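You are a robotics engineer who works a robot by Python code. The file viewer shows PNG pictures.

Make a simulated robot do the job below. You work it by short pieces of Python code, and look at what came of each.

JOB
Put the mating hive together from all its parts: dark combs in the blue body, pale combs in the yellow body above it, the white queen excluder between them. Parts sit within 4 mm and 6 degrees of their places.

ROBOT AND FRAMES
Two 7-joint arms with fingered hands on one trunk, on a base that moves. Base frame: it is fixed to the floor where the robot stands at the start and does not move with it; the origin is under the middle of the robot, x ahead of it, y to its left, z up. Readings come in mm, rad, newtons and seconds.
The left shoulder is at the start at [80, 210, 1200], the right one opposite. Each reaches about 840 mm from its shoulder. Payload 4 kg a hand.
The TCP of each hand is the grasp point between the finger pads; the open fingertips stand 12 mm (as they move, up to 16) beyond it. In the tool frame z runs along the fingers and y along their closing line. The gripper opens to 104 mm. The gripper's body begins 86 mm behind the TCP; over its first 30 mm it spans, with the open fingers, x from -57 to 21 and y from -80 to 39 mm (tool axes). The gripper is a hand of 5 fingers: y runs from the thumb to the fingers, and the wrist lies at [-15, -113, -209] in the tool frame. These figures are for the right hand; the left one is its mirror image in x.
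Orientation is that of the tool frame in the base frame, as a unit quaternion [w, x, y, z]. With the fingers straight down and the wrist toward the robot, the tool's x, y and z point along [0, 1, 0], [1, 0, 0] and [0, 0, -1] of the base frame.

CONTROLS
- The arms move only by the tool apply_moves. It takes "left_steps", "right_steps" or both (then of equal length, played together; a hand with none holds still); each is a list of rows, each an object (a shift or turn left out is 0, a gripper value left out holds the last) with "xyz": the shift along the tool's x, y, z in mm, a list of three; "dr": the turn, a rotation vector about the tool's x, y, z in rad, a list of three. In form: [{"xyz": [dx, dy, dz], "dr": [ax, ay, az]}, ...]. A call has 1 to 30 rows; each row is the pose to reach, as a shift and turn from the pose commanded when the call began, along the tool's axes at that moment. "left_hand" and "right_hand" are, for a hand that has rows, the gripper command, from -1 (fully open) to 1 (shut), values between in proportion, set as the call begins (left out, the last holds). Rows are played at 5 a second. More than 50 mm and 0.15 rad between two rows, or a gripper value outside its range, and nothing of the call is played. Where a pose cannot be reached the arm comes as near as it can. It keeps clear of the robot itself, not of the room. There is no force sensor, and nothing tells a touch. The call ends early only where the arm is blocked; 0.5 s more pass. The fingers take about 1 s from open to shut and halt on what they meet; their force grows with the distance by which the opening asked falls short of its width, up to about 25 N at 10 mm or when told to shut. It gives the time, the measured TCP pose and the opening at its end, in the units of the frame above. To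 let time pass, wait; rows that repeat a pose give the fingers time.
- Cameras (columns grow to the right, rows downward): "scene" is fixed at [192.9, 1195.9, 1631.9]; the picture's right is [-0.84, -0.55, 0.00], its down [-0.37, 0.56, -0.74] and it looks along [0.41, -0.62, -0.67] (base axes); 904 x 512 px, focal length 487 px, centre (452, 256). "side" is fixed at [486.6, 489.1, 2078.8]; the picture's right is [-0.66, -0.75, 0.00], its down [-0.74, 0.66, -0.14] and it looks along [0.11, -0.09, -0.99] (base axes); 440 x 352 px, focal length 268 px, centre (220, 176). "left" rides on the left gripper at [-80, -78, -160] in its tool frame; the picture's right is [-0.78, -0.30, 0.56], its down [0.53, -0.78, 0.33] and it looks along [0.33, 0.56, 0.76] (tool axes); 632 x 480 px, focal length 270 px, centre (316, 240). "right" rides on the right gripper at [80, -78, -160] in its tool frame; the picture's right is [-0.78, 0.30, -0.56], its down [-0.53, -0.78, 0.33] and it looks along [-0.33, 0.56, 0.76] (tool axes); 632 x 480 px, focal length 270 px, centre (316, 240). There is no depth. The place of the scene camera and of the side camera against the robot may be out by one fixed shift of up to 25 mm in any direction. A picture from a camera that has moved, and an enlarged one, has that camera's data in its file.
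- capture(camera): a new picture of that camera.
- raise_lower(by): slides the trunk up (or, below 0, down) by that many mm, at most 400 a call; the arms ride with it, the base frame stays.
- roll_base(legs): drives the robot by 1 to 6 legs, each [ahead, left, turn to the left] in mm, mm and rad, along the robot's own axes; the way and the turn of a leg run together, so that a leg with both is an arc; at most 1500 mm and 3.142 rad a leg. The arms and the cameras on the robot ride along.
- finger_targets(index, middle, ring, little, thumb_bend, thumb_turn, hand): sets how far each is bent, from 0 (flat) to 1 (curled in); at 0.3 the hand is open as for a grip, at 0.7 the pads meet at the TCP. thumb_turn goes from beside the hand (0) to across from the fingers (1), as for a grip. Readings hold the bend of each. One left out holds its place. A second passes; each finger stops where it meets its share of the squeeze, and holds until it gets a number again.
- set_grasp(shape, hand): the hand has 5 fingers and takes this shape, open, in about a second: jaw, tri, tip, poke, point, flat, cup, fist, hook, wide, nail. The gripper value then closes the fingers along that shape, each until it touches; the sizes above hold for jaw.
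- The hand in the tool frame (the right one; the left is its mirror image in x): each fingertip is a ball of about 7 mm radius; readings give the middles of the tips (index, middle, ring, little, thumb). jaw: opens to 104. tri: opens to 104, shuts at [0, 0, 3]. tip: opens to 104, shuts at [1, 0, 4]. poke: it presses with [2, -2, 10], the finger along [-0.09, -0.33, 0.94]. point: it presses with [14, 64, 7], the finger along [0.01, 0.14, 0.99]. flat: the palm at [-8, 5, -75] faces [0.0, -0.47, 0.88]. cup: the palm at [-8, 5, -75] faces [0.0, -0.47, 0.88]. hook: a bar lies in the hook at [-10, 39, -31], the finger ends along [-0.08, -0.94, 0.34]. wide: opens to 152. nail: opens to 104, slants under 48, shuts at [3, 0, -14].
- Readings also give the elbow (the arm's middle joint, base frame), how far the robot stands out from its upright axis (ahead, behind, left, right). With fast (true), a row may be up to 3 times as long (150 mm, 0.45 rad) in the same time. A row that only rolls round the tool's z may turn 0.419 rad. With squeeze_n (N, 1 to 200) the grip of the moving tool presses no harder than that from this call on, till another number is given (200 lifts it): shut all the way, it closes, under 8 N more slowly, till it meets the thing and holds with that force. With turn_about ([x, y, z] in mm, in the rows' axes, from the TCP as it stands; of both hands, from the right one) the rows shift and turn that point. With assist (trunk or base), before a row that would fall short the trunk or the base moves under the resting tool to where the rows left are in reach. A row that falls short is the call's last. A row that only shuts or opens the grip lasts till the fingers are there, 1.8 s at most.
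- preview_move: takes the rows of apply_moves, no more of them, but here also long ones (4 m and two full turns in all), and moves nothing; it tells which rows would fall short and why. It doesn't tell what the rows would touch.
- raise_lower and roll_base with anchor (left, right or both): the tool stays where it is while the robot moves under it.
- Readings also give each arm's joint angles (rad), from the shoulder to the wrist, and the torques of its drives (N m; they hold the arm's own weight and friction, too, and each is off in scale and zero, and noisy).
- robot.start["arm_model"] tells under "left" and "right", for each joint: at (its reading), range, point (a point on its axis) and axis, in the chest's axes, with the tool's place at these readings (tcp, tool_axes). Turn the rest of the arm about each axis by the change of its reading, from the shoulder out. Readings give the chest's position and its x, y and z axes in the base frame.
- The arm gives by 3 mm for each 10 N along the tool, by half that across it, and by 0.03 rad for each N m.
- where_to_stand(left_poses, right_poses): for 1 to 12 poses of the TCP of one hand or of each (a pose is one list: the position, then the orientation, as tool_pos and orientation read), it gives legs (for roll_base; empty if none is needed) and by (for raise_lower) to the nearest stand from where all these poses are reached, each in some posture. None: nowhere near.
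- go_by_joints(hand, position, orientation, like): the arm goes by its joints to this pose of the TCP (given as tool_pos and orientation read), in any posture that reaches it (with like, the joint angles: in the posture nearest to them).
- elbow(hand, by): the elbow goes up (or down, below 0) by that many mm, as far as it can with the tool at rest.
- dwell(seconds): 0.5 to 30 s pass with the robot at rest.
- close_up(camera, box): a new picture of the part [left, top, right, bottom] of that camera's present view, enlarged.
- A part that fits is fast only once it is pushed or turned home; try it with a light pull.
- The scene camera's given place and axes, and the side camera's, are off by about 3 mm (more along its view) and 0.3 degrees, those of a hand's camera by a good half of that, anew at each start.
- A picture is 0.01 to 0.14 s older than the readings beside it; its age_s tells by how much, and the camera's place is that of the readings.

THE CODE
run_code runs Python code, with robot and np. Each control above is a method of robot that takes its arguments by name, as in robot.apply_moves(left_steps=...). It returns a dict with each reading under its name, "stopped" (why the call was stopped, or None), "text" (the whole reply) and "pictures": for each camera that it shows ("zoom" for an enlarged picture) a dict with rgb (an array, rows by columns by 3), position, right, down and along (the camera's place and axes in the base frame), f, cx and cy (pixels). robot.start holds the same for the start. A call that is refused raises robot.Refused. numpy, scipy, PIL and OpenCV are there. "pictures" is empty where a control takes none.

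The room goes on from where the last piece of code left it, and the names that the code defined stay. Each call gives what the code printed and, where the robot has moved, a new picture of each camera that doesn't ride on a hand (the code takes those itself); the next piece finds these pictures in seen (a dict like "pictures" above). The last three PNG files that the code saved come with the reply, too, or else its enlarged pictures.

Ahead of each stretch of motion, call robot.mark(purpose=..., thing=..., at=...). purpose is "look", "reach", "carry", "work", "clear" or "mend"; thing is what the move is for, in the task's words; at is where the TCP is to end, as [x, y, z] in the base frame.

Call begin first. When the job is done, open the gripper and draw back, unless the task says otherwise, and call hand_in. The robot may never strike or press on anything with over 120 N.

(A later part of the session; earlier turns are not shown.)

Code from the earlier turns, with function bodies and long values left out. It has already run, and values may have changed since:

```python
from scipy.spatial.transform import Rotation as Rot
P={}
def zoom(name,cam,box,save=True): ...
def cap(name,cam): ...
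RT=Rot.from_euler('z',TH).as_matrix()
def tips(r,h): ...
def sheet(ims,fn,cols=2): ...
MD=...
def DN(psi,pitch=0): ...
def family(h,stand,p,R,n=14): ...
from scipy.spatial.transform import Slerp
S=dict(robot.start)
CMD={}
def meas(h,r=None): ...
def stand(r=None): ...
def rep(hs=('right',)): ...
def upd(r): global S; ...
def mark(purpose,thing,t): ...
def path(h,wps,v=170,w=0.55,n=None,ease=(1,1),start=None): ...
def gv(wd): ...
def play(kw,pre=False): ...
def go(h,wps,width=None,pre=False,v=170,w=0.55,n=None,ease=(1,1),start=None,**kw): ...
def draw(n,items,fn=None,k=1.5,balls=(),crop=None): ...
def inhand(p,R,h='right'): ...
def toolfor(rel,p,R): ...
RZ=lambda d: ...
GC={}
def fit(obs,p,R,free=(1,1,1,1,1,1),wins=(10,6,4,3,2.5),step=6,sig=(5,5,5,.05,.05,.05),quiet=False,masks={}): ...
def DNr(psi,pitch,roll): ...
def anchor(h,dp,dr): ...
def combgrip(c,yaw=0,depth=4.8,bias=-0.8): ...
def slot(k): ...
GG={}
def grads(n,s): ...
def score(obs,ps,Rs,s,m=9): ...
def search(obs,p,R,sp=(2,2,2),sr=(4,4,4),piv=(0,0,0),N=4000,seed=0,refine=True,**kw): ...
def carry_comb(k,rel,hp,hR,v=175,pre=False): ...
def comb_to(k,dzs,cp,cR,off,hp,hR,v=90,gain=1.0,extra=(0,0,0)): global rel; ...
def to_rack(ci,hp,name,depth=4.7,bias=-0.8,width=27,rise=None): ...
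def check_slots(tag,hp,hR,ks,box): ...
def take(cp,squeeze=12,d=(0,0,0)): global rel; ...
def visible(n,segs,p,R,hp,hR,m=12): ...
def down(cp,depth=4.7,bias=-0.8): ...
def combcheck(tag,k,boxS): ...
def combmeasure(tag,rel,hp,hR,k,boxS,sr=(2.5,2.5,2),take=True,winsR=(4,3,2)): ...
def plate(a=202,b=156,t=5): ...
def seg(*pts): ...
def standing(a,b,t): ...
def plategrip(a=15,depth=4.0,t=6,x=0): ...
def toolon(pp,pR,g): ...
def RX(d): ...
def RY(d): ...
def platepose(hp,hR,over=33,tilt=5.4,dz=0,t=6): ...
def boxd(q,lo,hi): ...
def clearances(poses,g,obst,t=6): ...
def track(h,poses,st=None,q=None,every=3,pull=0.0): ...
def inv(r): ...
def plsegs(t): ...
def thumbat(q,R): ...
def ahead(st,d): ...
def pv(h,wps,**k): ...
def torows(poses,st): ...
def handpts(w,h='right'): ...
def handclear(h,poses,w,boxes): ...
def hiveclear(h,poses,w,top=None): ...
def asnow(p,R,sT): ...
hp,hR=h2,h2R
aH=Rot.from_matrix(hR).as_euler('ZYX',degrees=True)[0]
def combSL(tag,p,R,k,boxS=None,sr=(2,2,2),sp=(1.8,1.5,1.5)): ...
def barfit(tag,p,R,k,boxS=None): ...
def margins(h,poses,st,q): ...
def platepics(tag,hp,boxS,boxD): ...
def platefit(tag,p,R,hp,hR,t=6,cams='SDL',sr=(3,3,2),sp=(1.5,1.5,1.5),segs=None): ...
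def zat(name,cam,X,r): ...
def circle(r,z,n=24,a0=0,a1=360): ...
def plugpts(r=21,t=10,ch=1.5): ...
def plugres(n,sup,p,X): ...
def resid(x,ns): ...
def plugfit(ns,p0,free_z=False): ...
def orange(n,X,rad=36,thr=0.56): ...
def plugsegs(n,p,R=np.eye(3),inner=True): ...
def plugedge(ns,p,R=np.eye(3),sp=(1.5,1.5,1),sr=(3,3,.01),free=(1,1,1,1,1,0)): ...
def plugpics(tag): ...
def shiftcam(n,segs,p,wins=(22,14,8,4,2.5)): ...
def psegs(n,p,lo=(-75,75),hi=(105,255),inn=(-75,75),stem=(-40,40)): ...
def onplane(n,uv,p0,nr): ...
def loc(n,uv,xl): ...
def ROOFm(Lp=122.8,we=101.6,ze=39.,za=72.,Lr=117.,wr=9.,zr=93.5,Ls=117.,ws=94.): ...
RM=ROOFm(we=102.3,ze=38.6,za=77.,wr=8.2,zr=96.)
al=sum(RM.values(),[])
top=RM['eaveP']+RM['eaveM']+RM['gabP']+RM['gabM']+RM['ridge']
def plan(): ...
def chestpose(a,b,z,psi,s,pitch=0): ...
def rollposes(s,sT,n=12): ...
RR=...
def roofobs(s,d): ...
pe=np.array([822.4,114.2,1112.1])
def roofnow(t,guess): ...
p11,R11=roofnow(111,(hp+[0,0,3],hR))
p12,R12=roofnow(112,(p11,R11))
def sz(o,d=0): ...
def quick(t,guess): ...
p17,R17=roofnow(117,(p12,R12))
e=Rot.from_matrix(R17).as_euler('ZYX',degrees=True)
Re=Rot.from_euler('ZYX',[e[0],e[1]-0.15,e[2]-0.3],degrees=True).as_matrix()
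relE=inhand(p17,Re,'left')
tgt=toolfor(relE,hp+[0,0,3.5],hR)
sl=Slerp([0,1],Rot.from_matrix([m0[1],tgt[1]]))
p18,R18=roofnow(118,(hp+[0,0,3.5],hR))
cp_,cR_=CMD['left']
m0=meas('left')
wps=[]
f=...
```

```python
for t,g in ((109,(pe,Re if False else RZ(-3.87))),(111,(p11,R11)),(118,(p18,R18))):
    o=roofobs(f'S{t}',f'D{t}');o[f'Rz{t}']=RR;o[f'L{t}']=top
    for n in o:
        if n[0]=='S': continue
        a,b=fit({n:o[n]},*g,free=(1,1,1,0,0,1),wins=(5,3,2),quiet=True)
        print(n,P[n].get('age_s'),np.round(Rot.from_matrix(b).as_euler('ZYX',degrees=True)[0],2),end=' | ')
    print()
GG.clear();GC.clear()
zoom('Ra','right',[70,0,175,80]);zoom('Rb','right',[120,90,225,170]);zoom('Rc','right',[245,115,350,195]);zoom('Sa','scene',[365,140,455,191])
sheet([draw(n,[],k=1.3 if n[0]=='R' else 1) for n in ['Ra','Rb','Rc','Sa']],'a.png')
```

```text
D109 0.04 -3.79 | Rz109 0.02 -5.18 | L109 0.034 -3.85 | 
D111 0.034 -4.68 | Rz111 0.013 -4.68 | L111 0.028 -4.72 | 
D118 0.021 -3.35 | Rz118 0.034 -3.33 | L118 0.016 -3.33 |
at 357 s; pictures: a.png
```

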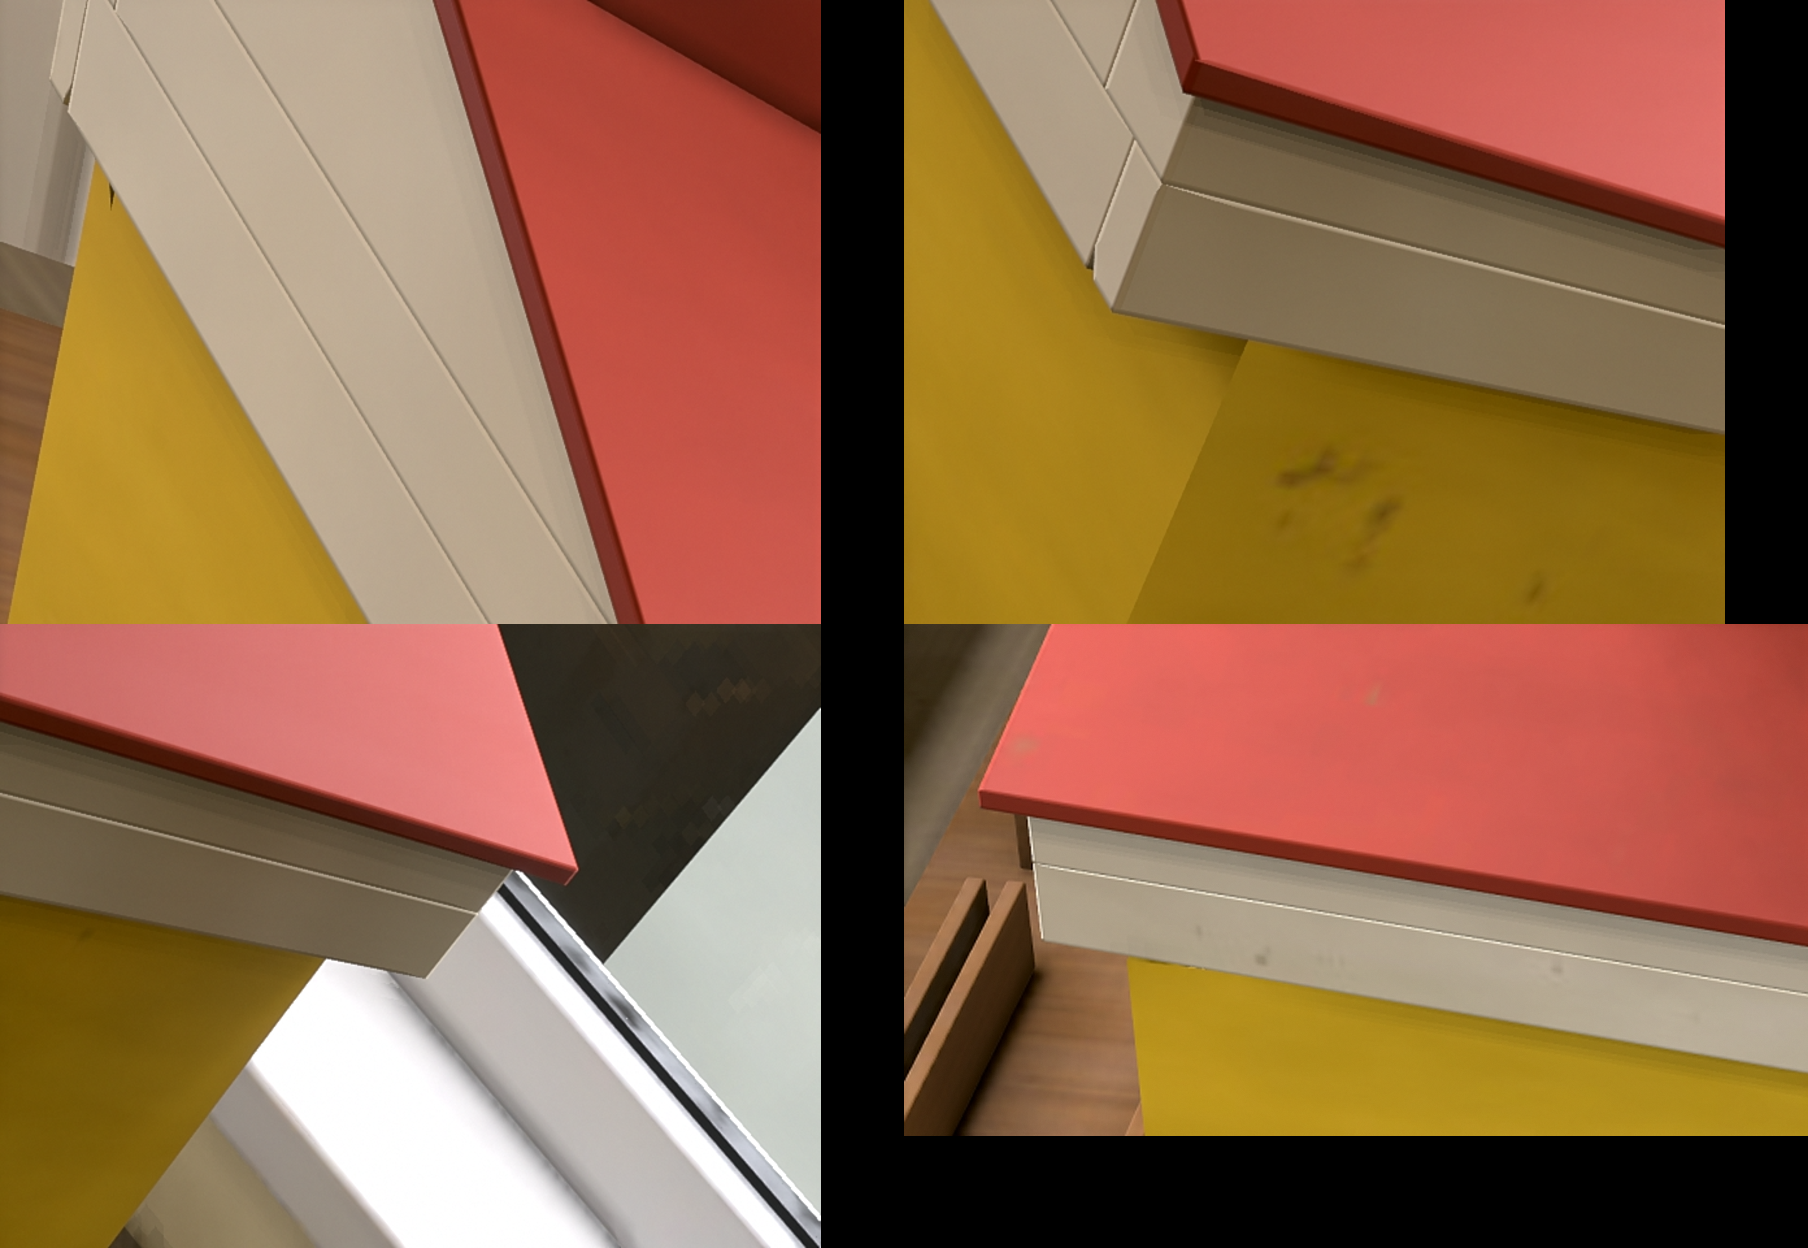

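```python
cp_,cR_=CMD['left'];print(np.round(cp_,1));wps=[]
for a,dz in ((-2,1),(-4.5,2.5),(-5.8,4),(-5.9,6),(-5.9,8),(-5.9,10),(-5.9,11.5),(-5.9,12)):
    wps.append((cp_+[0,0,dz],RZ(a)@cR_))
mark('mend','roof',wps[-1][0])
play({'left_steps':torows(wps,CMD['left'])})
rep(['left']);print(np.round(S['left_joint torques'],2))
g=(hp+[0,0,7],RZ(-2.5))
quick(121,g)
for i in range(3):
    upd(robot.dwell(seconds=0.5));quick(122+i,g)
```

```text
[ 821.9  116.9 1183.3]
t 359.1 stopped None stand [ 312.2  171.9  -11.9 1463.9]
  left [ 821.7  116.9 1194.5] x [ 1.    -0.022  0.012] y [-0.023 -0.999  0.029] z [ 0.012 -0.029 -0.999] w 9.8 
    q [0.522, 0.991, -1.052, 1.421, 1.325, -1.391, -0.735] elbow [ 654.6  452.1 1291.3]
    meas-cmd [-0.2  0.  -0.8] [0.006 0.002 0.005]
[-0.61 11.16  4.87  4.57  0.89  1.07  0.17]
t 359.1 age 0.038 [-7.1  1.7  6.1] [5.68 1.47 0.36] in-hand yaw 6.96 [0.64, 0.66, 1.0, 1.0, 0.66, 1.0] 9.8
t 359.6 age 0.014 [-5.5  2.2  5.9] [-1.25  1.29  0.57] in-hand yaw 0.03 [0.64, 0.65, 1.0, 1.0, 0.66, 1.0] 10.3
t 360.1 age 0.023 [-5.6  2.2  6. ] [-1.2   1.41  0.54] in-hand yaw 0.08 [0.64, 0.65, 1.0, 1.0, 0.66, 1.0] 10.3
t 360.6 age 0.032 [-5.3  2.   6.4] [-5.98  2.2  -0.17] in-hand yaw -4.7 [0.66, 0.65, 1.0, 1.0, 0.65, 1.0] 11.2
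at 361 s; pictures: scene, side
```

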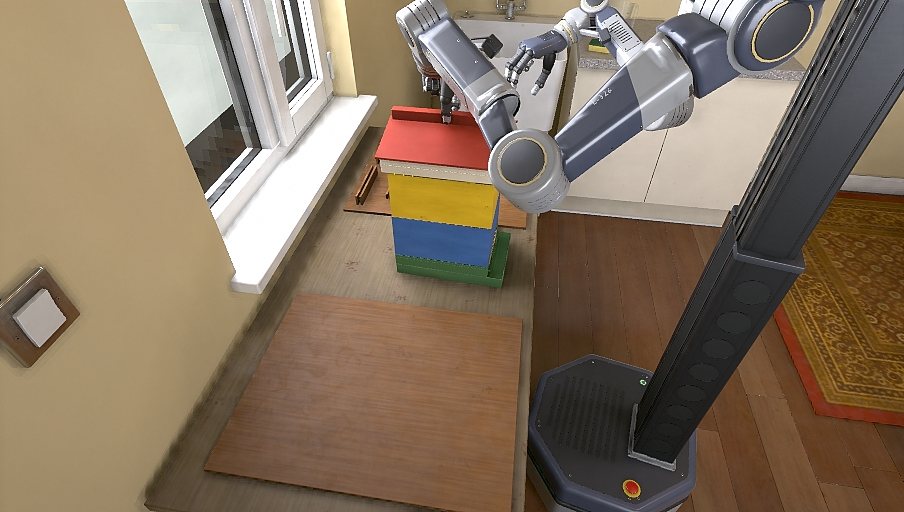

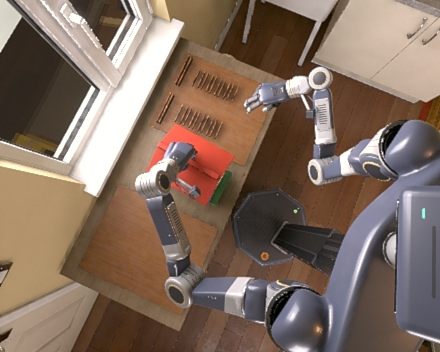

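```python
def RG(psi,lean,pitch=0): return DN(psi,pitch)@Rot.from_rotvec([0,np.radians(lean),0]).as_matrix()
print(np.round(RG(87.5,-25),2))
gp=hp+hR@[-92,0,7+89]
lo,hi=MD['right']['rng'].T;q0=np.array(S['right_joint angles'])
for psi in (87.5,75):
  for lean in (0,-15,-30,-45):
    for pitch in (0,-12):
        Rg=RG(psi,lean,pitch)
        poses,_=path('right',[(gp+[-40,-90,75],RG(psi-22,lean*0.7,pitch*0.7-5)),(gp-Rg[:,2]*45,Rg),(gp,Rg),(gp+[0,0,-25],Rg)],n=16,ease=(0,0))
        M=margins('right',poses,stand(),q0);m=np.minimum(M[:,:7]-lo,hi-M[:,:7]).min(0)
        print(psi,lean,pitch,'e',round(M[:,7].max(),1),np.round(m,2).tolist(),np.round(M[-2,:7],2).tolist())
for lean in (0,-25):
    print(lean,[(round(a,2),np.round(q,2).tolist(),np.round(e).tolist()) for a,q,e in family('right',stand(),gp,RG(87.5,lean))[:2]])
```

```text
[[-0.91  0.04  0.42]
 [ 0.04  1.   -0.02]
 [-0.42  0.   -0.91]]
87.5 0 0 e 0.0 [1.24, 1.35, 1.97, 0.55, 1.89, 0.0, 1.76] [-0.46, 0.67, 0.16, 1.53, 0.6, -2.0, -1.1]
87.5 0 -12 e 0.0 [1.17, 1.35, 1.91, 0.55, 1.89, 0.0, 1.64] [-0.56, 0.63, 0.45, 1.53, 0.66, -2.0, -1.23]
87.5 -15 0 e 0.0 [0.97, 1.34, 1.89, 0.47, 1.95, 0.0, 1.55] [-0.86, 0.61, 0.64, 1.75, 0.29, -1.94, -1.42]
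87.5 -15 -12 e 0.0 [1.4, 1.34, 1.96, 0.46, 1.93, 0.02, 1.68] [-0.46, 0.45, 0.25, 1.75, 0.74, -1.77, -1.27]
87.5 -30 0 e 0.0 [1.39, 1.33, 1.96, 0.36, 1.94, 0.03, 1.64] [-0.46, 0.35, 0.05, 1.94, 0.49, -1.63, -1.31]
87.5 -30 -12 e 0.0 [1.47, 1.32, 1.96, 0.35, 1.93, 0.13, 1.56] [-0.4, 0.26, 0.12, 1.93, 0.73, -1.51, -1.37]
87.5 -45 0 e 0.0 [1.38, 1.22, 1.97, 0.26, 1.94, 0.18, 1.49] [-0.46, 0.14, -0.0, 2.06, 0.44, -1.33, -1.46]
87.5 -45 -12 e 0.0 [1.42, 1.15, 1.96, 0.24, 1.92, 0.27, 1.38] [-0.45, 0.05, 0.11, 2.04, 0.7, -1.19, -1.54]
75 0 0 e 0.0 [1.06, 1.34, 1.94, 0.48, 1.96, 0.0, 1.85] [-0.72, 0.66, 0.5, 1.63, 0.34, -1.98, -1.06]
75 0 -12 e 0.0 [1.39, 1.34, 1.96, 0.47, 1.94, 0.02, 1.85] [-0.48, 0.52, 0.29, 1.67, 0.7, -1.83, -1.01]
75 -15 0 e 0.0 [1.18, 1.33, 1.96, 0.39, 1.95, 0.01, 1.85] [-0.68, 0.49, 0.31, 1.83, 0.35, -1.79, -1.07]
75 -15 -12 e 0.0 [1.45, 1.33, 1.96, 0.36, 1.94, 0.1, 1.84] [-0.41, 0.36, 0.12, 1.87, 0.65, -1.61, -1.05]
75 -30 0 e 0.0 [1.36, 1.32, 1.96, 0.3, 1.95, 0.09, 1.84] [-0.47, 0.31, -0.05, 1.99, 0.31, -1.53, -1.06]
75 -30 -12 e 0.0 [1.39, 1.27, 1.96, 0.26, 1.93, 0.22, 1.81] [-0.46, 0.18, 0.07, 2.02, 0.52, -1.35, -1.14]
75 -45 0 e 0.0 [1.27, 1.2, 1.97, 0.22, 1.95, 0.24, 1.83] [-0.54, 0.11, -0.08, 2.09, 0.13, -1.24, -1.15]
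75 -45 -12 e 0.0 [1.29, 1.08, 1.96, 0.18, 1.93, 0.3, 1.74] [-0.54, -0.02, 0.04, 2.1, 0.36, -1.01, -1.22]
0 [(np.float64(0.32), [-1.09, 1.61, 1.83, 1.52, -1.1, -1.69, -2.19], [519.0, 192.0, 1481.0]), (np.float64(0.28), [0.07, 0.75, -0.63, 1.52, 1.05, -1.73, -0.85], [526.0, -116.0, 1234.0])]
-25 [(np.float64(0.32), [-0.41, 0.4, 0.01, 1.88, 0.53, -1.69, -1.26], [441.0, -31.0, 1180.0]), (np.float64(0.31), [-1.37, 1.27, 1.64, 1.88, -0.51, -1.7, -2.33], [439.0, 220.0, 1377.0])]
at 361 s; pictures: none, as the robot has not moved
```

```python
p25,R25=roofnow(125,(hp+[-4,2,7],Rot.from_euler('ZYX',[-6,2.2,0],degrees=True).as_matrix()));GG.clear();GC.clear()
e=Rot.from_matrix(R25).as_euler('ZYX',degrees=True);Rm=Rot.from_euler('ZYX',[aH,e[1],e[2]],degrees=True).as_matrix()
gp=p25+Rm@[-90,0,90];Rg=RG(90+aH,-30,-8);print(np.round(gp,1))
wr=[(np.array([668,-50,1218.]),RG(58,-24,-20)),(gp+[-42,-22,52],RG(82,-32,-12)),(gp-Rg[:,2]*28,Rg),(gp,Rg)]
poses,_=path('right',wr,v=170,w=0.55)
lp,lR=meas('left');XL=lp+handpts(12,'left')@lR.T
out=[]
for p,R in poses:
    X=p+handpts(56,'right')@R.T;Y=(X-p25)@Rm
    dx=np.maximum(np.abs(Y[:,0])-123,0);dy=np.maximum(np.abs(Y[:,1])-102,0);dz=np.maximum((Y[:,2]-(77-0.375*np.minimum(np.abs(Y[:,1]),102)))*0.94,0)
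    out.append((int(np.sqrt(dx**2+dy**2+dz**2).min()-9),int(boxd(Y,[-117,-8,70],[117,8,96]).min()-8),int(np.linalg.norm(X[:,None]-XL[None],axis=2).min())))
print(out)
track('right',poses)
go('right',wr,pre=True)
```

```text
fit p [ 823.8  115.2 1099. ] yaw,pitch,roll [-2.16  0.    0.  ] d [ 0.   0.3 -0. ] n 152 in 0.9 med 0.21
fit p [ 818.6  117.3 1105.5] yaw,pitch,roll [-5.98  2.22 -0.15] d [ 0.1 -0.1 -0.2] n 203 in 0.9 med 0.24
fit p [ 819.4  117.  1106.4] yaw,pitch,roll [-6.08  2.61  0.57] d [ 0.4 -0.2  0.1] n 542 in 0.85 med 0.29
t 360.6 S+D+R [-4.5  1.8  7.4] in hand [-3.3 -2.6 88. ] in-hand yaw -4.8 [0.66, 0.65, 1.0, 1.0, 0.65, 1.0]
[ 733.7  119.9 1200.4]
[(141, 230, 231), (120, 203, 210), (100, 176, 188), (83, 150, 168), (72, 125, 148), (70, 98, 127), (69, 73, 110), (63, 50, 98), (56, 40, 88), (56, 38, 76), (38, 23, 74), (18, 18, 63), (8, 18, 57)]
0 [ 681. -156. 1150.] [0.08, 0.15, 0.62, 1.86, 0.95, -1.71, -1.23] m 0.29 e 0.0 [ 375.  -48. 1165.]
3 [ 669.  -82. 1204.] [-0.04, 0.03, 0.52, 2.15, 0.99, -1.67, -1.26] m 0.34 e 0.0 [ 338.  -40. 1163.]
6 [ 672.    9. 1236.] [-0.23, 0.05, 0.34, 2.29, 0.84, -1.62, -1.22] m 0.28 e 0.0 [ 341.  -44. 1163.]
9 [ 694.  101. 1252.] [-0.41, 0.26, 0.14, 2.19, 0.66, -1.65, -1.19] m 0.36 e 0.0 [ 400.  -37. 1169.]
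12 [ 734.  120. 1200.] [-0.43, 0.3, 0.11, 1.93, 0.64, -1.55, -1.34] m 0.45 e 0.0 [ 412.  -34. 1172.]
rows 13
every row is in reach
right fingertips at the last pose, as now bent (base frame): [[599.0, 442.0, 1197.0], [614.0, 448.0, 1207.0], [617.0, 397.0, 1259.0], [624.0, 397.0, 1270.0], [631.0, 382.0, 1193.0]]
at 361 s; pictures: scene, side, a.png
```

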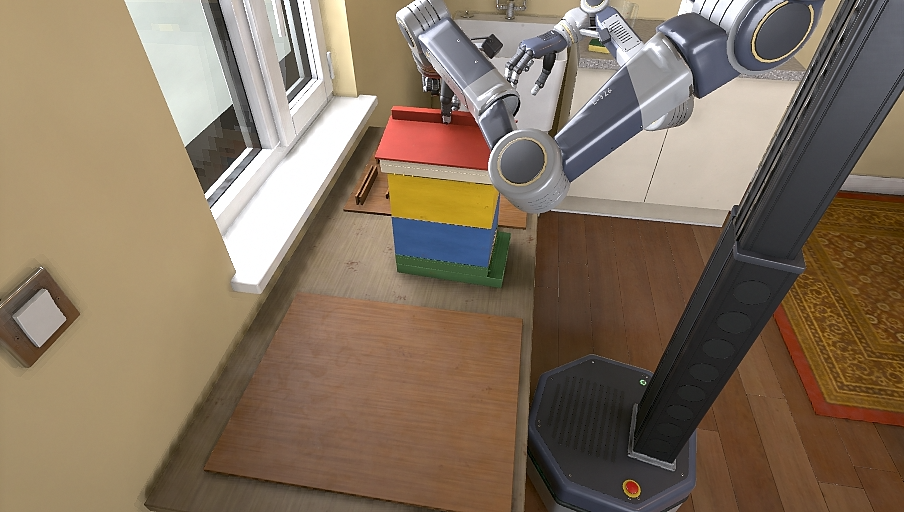

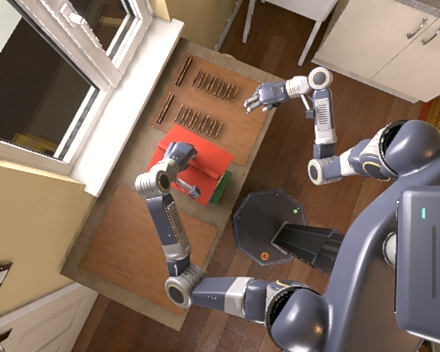

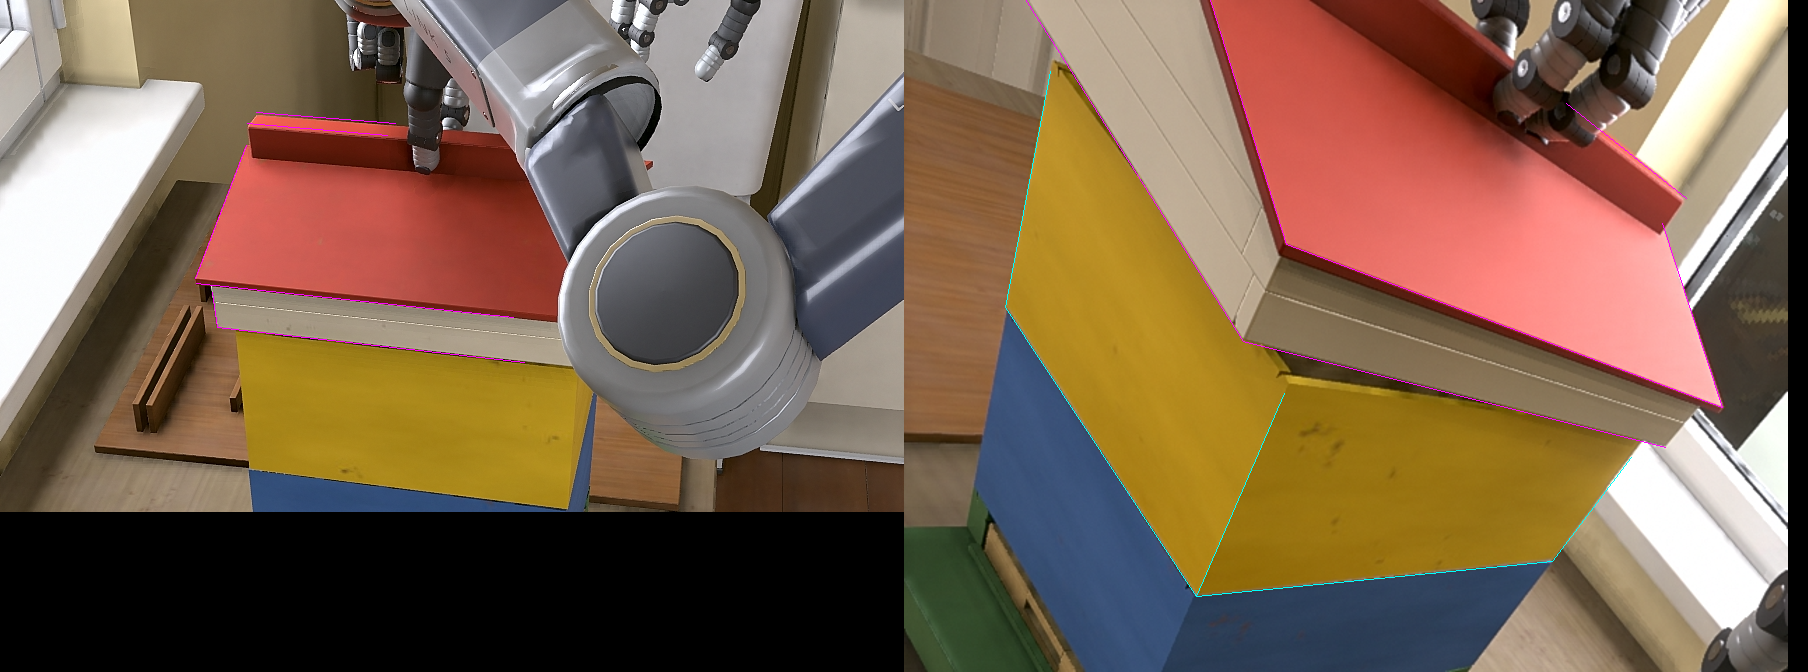

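```python
CMD['right']=meas('right')
wr[-1]=(gp+[0,-0.5,0.5],Rg)
mark('mend','roof',gp)
go('right',wr,width=60)
rep(['left','right'])
cap('R126','right');zoom('S126','scene',[360,70,550,230]);zoom('D126','side',[135,100,245,200])
p26,R26=quick(126,(p25,RZ(-2.5)))
print('right tips in roof frame',np.round((tips(S,'right')@RT-p26)@R26,1))
sheet([draw('L126',[(top,p26,R26)],k=1.2,balls=tips(S,'right')),draw('R126',[(al,p26,R26)],k=1.2,balls=tips(S,'right')),draw('S126',[(top,p26,R26)],k=1),draw('D126',[(top,p26,R26)],k=1.5)],'a.png')
```

```text
rows 13
t 364.2 stopped None stand [ 312.2  171.9  -11.9 1463.8]
  left [ 822.7  116.8 1195.2] x [ 1.    -0.022  0.012] y [-0.023 -0.999  0.031] z [ 0.011 -0.031 -0.999] w 11.1 
    q [0.522, 0.991, -1.052, 1.421, 1.325, -1.391, -0.735] elbow [ 654.6  452.1 1291.3]
    meas-cmd [ 0.8 -0.1 -0.1] [0.004 0.002 0.005]
  right [ 732.6  122.5 1200.8] x [-0.862  0.109 -0.495] y [0.046 0.989 0.137] z [ 0.505  0.095 -0.858] w 59.5 
    q [-0.405, 0.298, 0.073, 1.941, 0.642, -1.55, -1.328] elbow [ 407.4  -33.2 1169.8]
    meas-cmd [-1.1  3.1 -0.1] [-0.002  0.    -0.002]
t 364.2 age 0.027 [-6.7  2.7  6.8] [-5.13  2.19 -0.5 ] in-hand yaw -3.85 [0.66, 0.65, 1.0, 1.0, 0.65, 1.0] 11.1
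right tips in roof frame [[-95.2  33.7  89. ]
 [-80.2  32.1  98.2]
 [-95.8 -20.6 149.9]
 [-89.7 -22.1 160.5]
 [-85.1 -41.   83.7]]
at 364 s; pictures: scene, side, a.png
```

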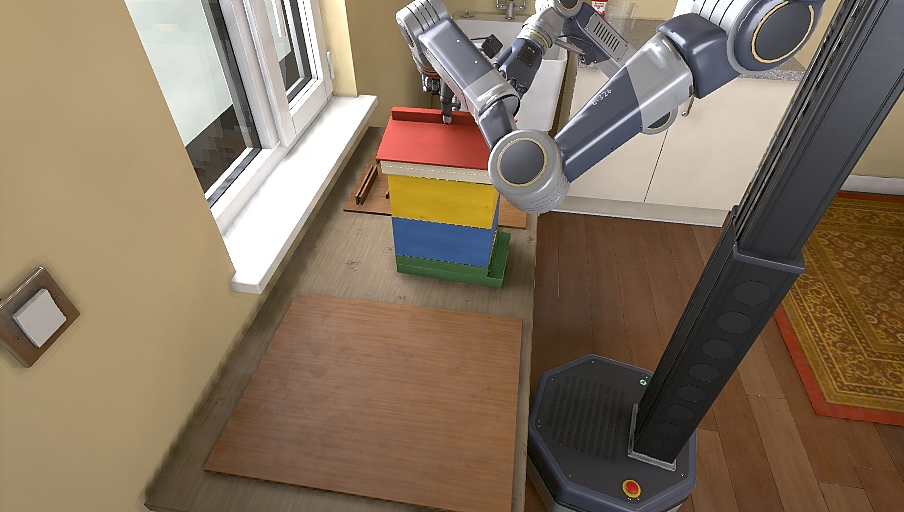

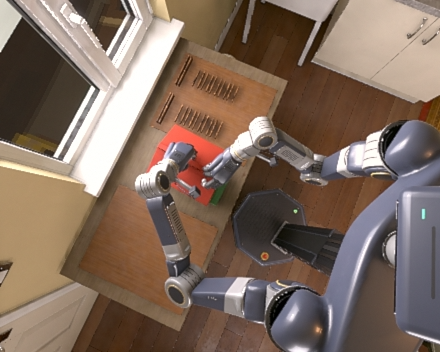

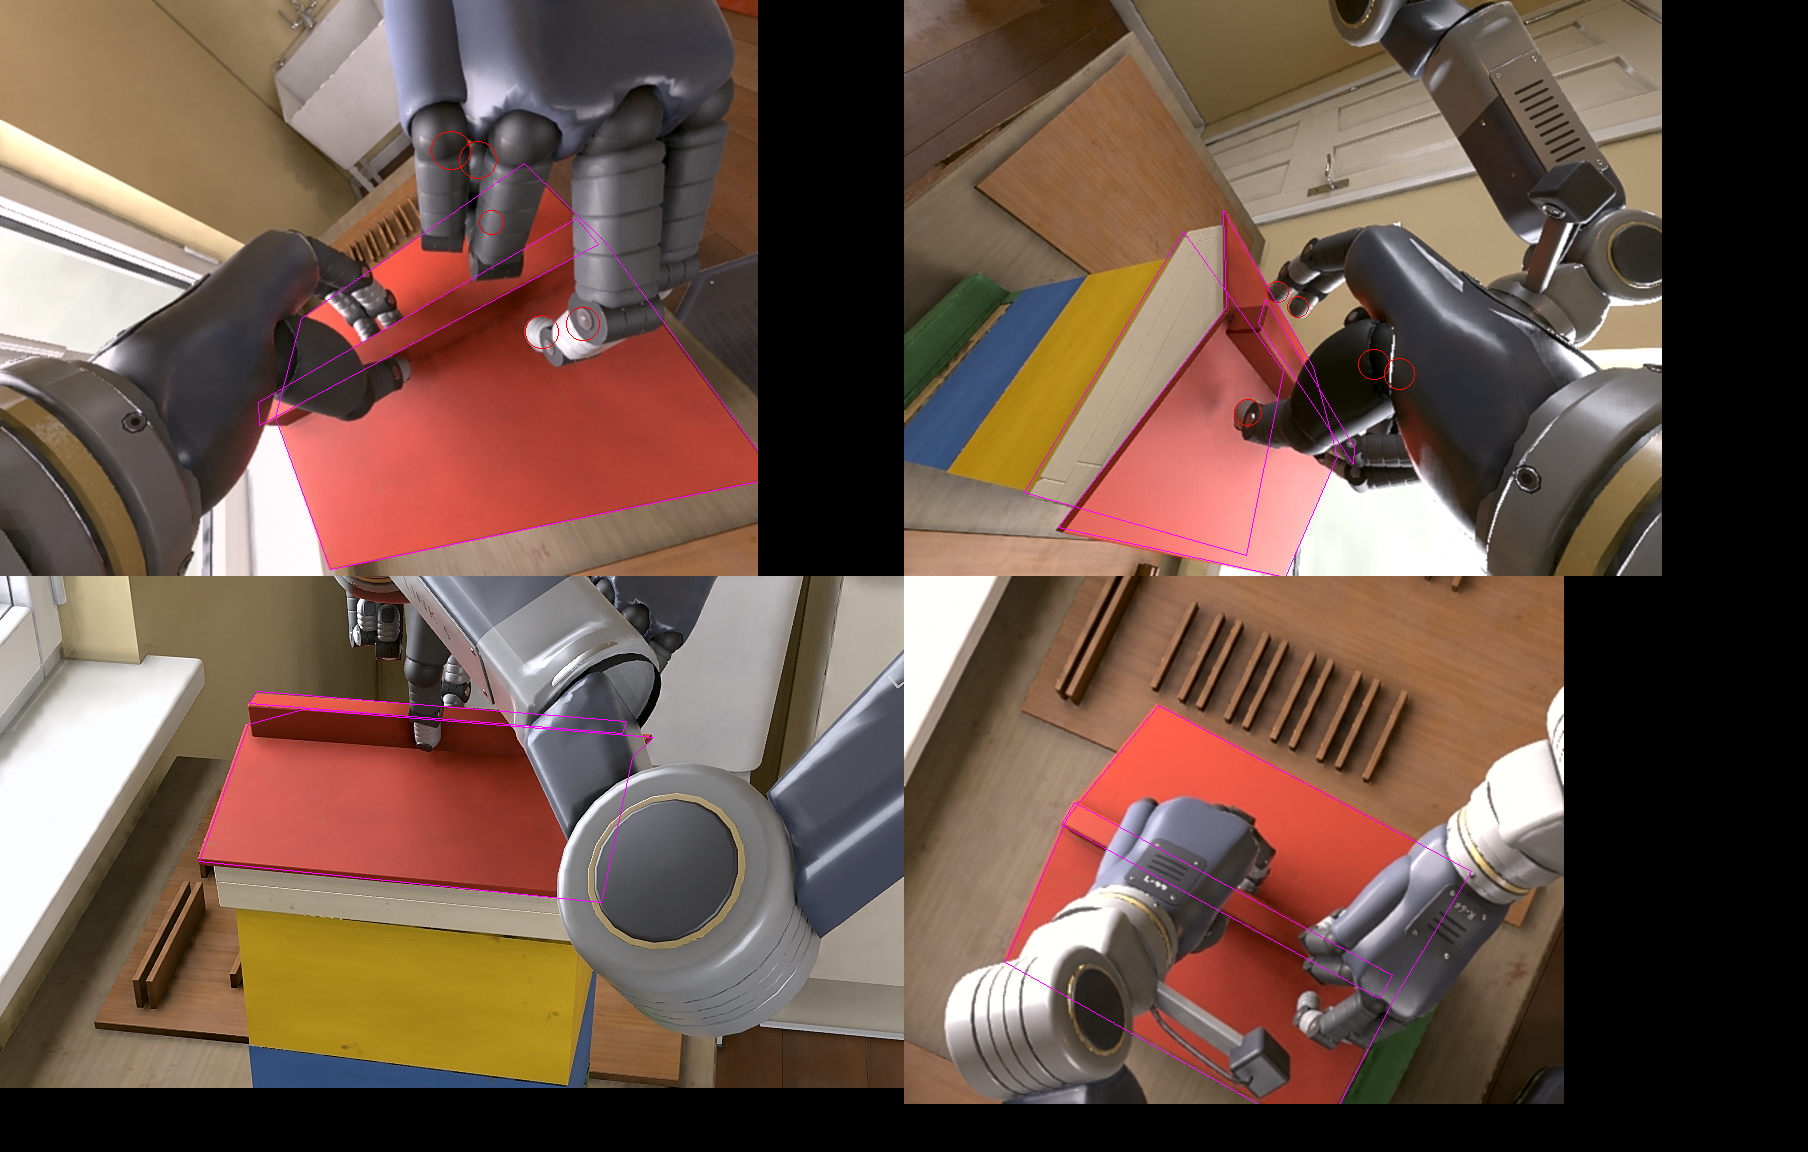

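```python
m=meas('right');tg=(m[0]+[0,-2.5,-3.5],m[1])
mark('mend','roof',tg[0])
play({'right_steps':torows([tg],m)*5,'right_hand':gv(12),'squeeze_n':10})
rep(['left','right'])
def roofobs2(t):
    s,d,l,r=[f'{c}{t}' for c in 'SDLR']
    return {s:seg((-70,101,34.4),(122.8,101,34.4))+seg((122.8,102.3,38.6),(122.8,0,77))+seg((25,-8.2,96),(117,-8.2,96))+seg((117,8.2,96),(25,8.2,96))+seg((-70,94,0),(117,94,0),(117,94,25)),
            d:seg((122.8,-102.3,38.6),(-85,-102.3,38.6))+seg((122.8,-102.3,38.6),(122.8,0,77),(122.8,80,47))+seg((10,102.3,38.6),(-122.8,102.3,38.6),(-122.8,30,65.8)),
            l:RM['eaveP']+seg((122.8,102.3,38.6),(122.8,0,77))+seg((-122.8,102.3,38.6),(-122.8,70,50.7))+seg((-60,8.2,96),(20,8.2,96))+seg((-60,-8.2,96),(20,-8.2,96)),
            r:RM['seM']+RM['gabM']+RM['eaveM']}
YF=seg((-108.2,85.2,-25),(-108.2,85.2,-110),(-108.2,-85.2,-110),(-108.2,-85.2,-25))
def roofnow2(t,guess):
    cap(f'L{t}','left');cap(f'R{t}','right');zoom(f'S{t}','scene',[360,70,550,230]);zoom(f'D{t}','side',[135,100,245,200])
    o=roofobs2(t);a,b=search({k:o[k] for k in (f'S{t}',f'D{t}')},*guess,sp=(2,2,2),sr=(1,1,1.5),piv=(0,0,85),N=2000)
    print('S+D',np.round((a-hp)@hR,1))
    a2,b2=fit(o,a,b,wins=(5,3,2));print('all',np.round((a2-hp)@hR,1));GG.clear();GC.clear()
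    sheet([draw(f'L{t}',[(o[f'L{t}'],a,b)],k=1.2),draw(f'R{t}',[(o[f'R{t}'],a,b),(YF,hp,hR)],k=1.2),draw(f'S{t}',[(o[f'S{t}'],a,b)],k=1),draw(f'D{t}',[(o[f'D{t}'],a,b)],k=1.5)],'a.png')
    return a,b,a2,b2
r27=roofnow2(127,(p25,Rm))
print('right tips in roof frame',np.round((tips(S,'right')@RT-r27[2])@r27[3],1))
```

```text
t 365.7 stopped None stand [ 312.2  171.9  -11.9 1463.8]
  left [ 822.4  117.  1195.1] x [ 1.    -0.025  0.01 ] y [-0.025 -0.999  0.031] z [ 0.009 -0.031 -0.999] w 11.8 
    q [0.522, 0.991, -1.052, 1.421, 1.326, -1.393, -0.737] elbow [ 654.6  452.1 1291.3]
    meas-cmd [ 0.5  0.1 -0.2] [0.005 0.004 0.003]
  right [ 732.5  119.1 1197.7] x [-0.862  0.109 -0.495] y [0.046 0.989 0.137] z [ 0.505  0.095 -0.858] w 17.1 
    q [-0.394, 0.29, 0.079, 1.937, 0.651, -1.546, -1.346] elbow [ 406.1  -35.4 1174.1]
    meas-cmd [-1.2  2.2  0.3] [-0.002  0.    -0.002]
fit p [ 818.8  117.  1105.7] yaw,pitch,roll [-0.05  3.12  0.67] d [ 0.5 -0.6  0. ] n 248 in 0.97 med 0.28
S+D [-5.1  1.8  6.7]
fit p [ 818.1  117.1 1105.5] yaw,pitch,roll [0.28 2.74 0.82] d [-0.7  0.1 -0.3] n 487 in 0.82 med 0.44
all [-5.8  1.9  6.5]
right tips in roof frame [[ -95.6   16.6   81.6]
 [ -80.7   17.    92.4]
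 [-101.   -10.   149.3]
 [ -95.1  -13.1  159.8]
 [ -89.   -12.    84.4]]
at 366 s; pictures: scene, side, a.png
```

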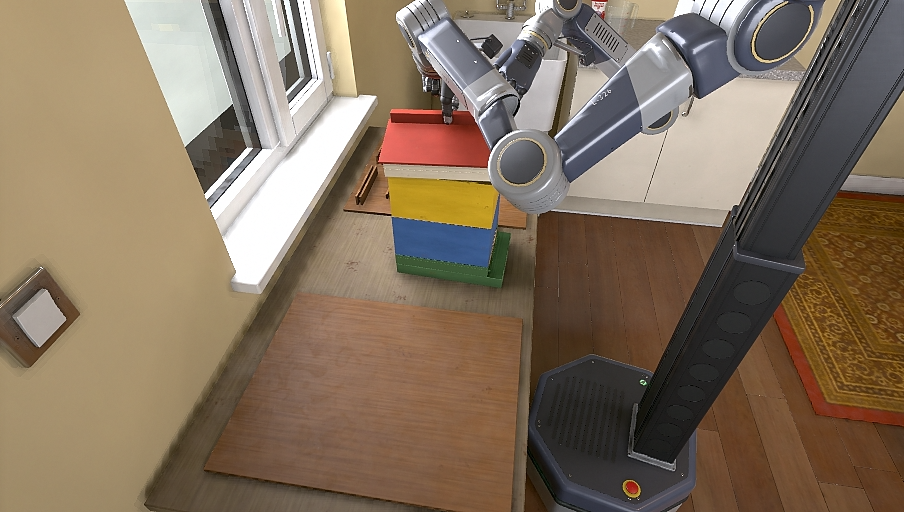

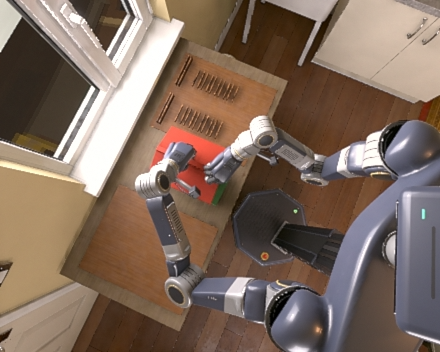

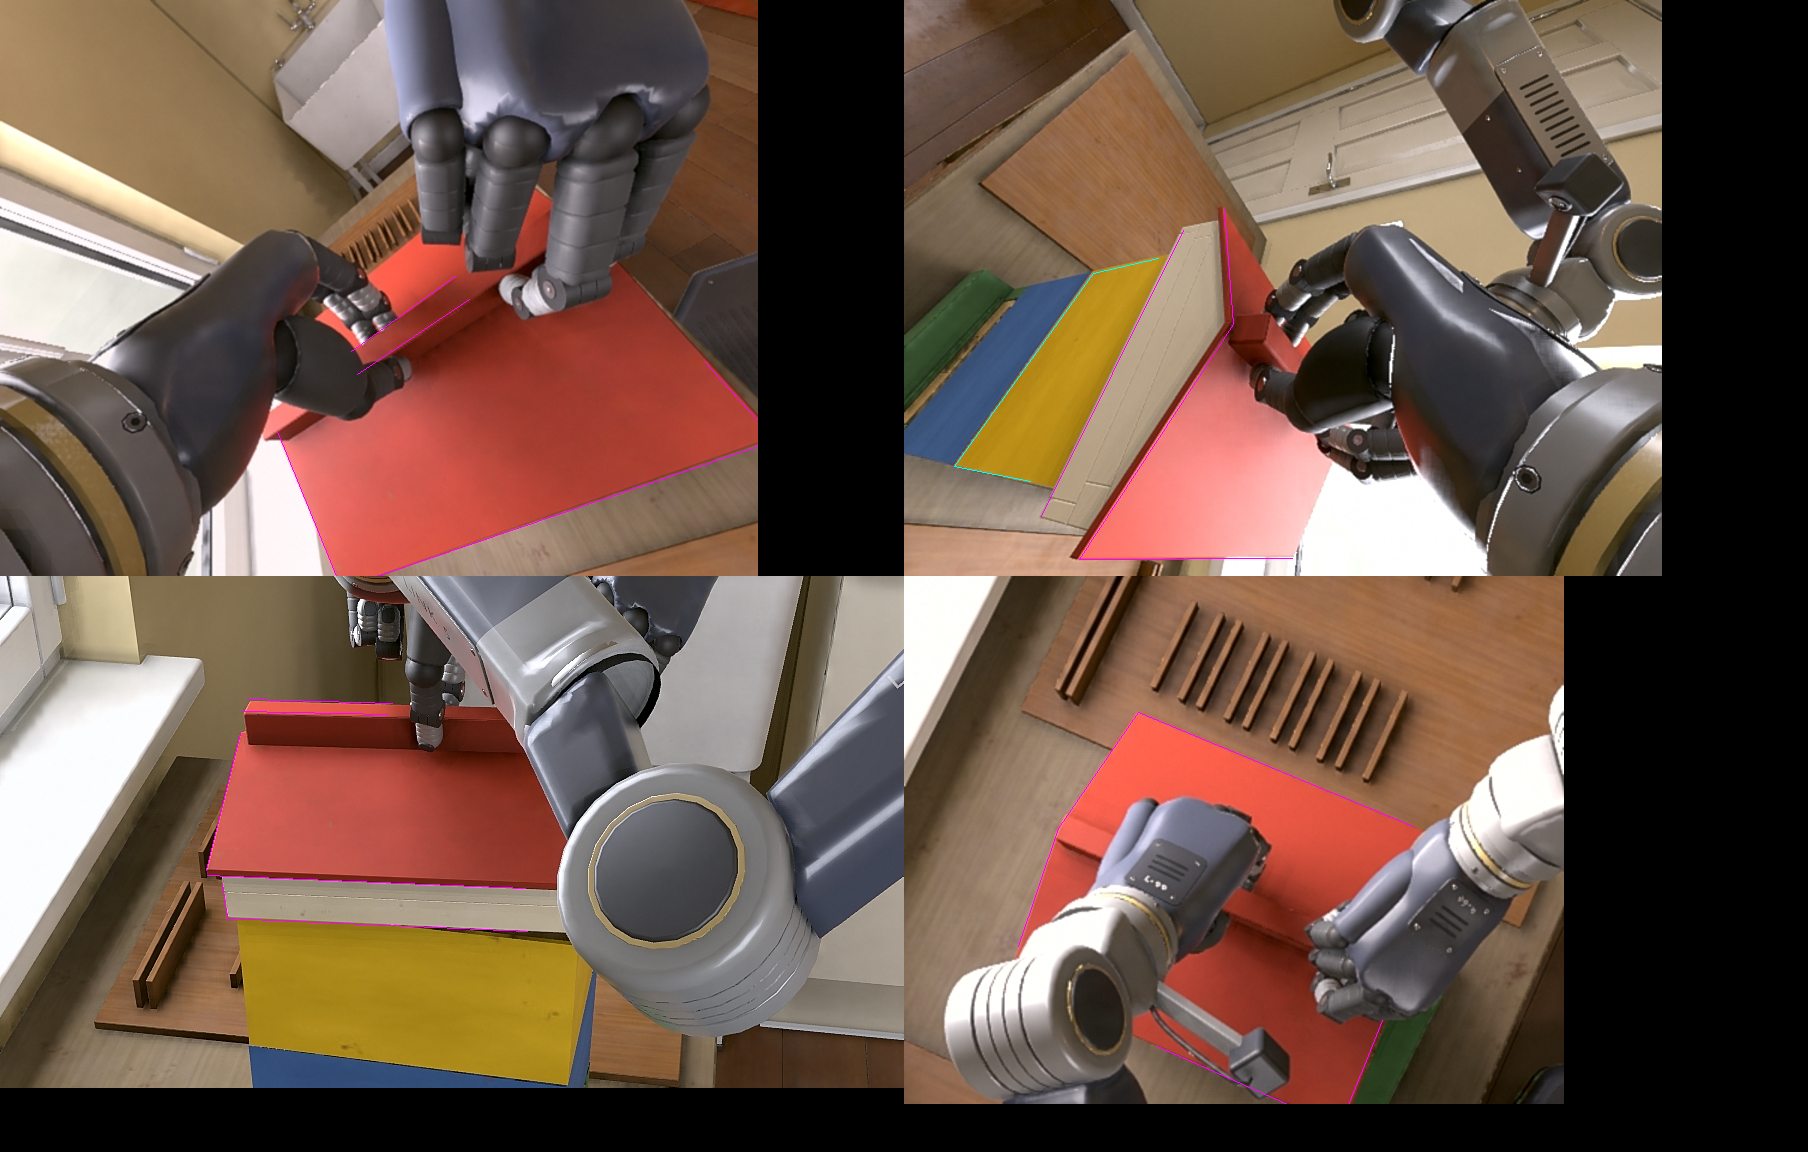

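```python
def bothto(pa,Ra,seq,**kw):
    k={}
    for h in ('left','right'):
        rel=inhand(pa,Ra,h);k[h+'_steps']=torows([toolfor(rel,p,R) for p,R in seq],meas(h))
    k.update(kw);play(k)
pa=(r27[0]*0.7+r27[2]*0.3);Ra=Rot.from_euler('ZYX',[0.05,2.9,0.65],degrees=True).as_matrix()
sl=Slerp([0,1],Rot.from_matrix([Ra,hR]));pt=hp+[0,0,4.5]
mark('mend','roof',toolfor(inhand(pa,Ra,'left'),pt,hR)[0])
bothto(pa,Ra,[(pa+(pt-pa)*f+[0,0,dz],sl(f).as_matrix()) for f,dz in ((0.2,0.7),(0.5,1),(0.8,0.7),(1,0),(1,0))])
rep(['left','right'])
r28=roofnow2(128,(pt,hR))
print('right tips in roof frame',np.round((tips(S,'right')@RT-r28[2])@r28[3],1))
```

```text
t 366.9 stopped None stand [ 312.2  171.9  -11.9 1463.7]
  left [ 823.8  115.9 1193. ] x [ 0.996 -0.068  0.064] y [-0.07  -0.997  0.042] z [ 0.06  -0.046 -0.997] w 11.7 
    q [0.534, 0.988, -1.073, 1.433, 1.332, -1.363, -0.798] elbow [ 653.6  454.5 1292.3]
    meas-cmd [ 1.1  0.  -0.3] [0.003 0.002 0.004]
  right [ 734.6  121.7 1192.1] x [-0.832  0.14  -0.536] y [0.081 0.988 0.132] z [ 0.548  0.067 -0.834] w 16.2 
    q [-0.417, 0.234, 0.065, 1.963, 0.602, -1.45, -1.344] elbow [ 389.   -39.8 1166.2]
    meas-cmd [-0.1  1.7  1.4] [0.003 0.003 0.001]
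fit p [ 824.7  114.2 1103.4] yaw,pitch,roll [-3.18  0.55  0.58] d [-0.2 -0.5  0.2] n 250 in 0.86 med 0.28
S+D [ 0.9 -0.7  4.4]
fit p [ 823.9  114.1 1103.8] yaw,pitch,roll [-2.99  0.56  0.32] d [-0.8 -0.1  0.4] n 474 in 0.86 med 0.26
all [ 0.1 -0.9  4.8]
right tips in roof frame [[ -96.3   16.2   81. ]
 [ -80.5   16.9   90.3]
 [-105.8   -9.8  153.8]
 [ -99.3  -12.3  164.5]
 [ -89.2  -12.3   83.8]]
at 367 s; pictures: scene, side, a.png
```

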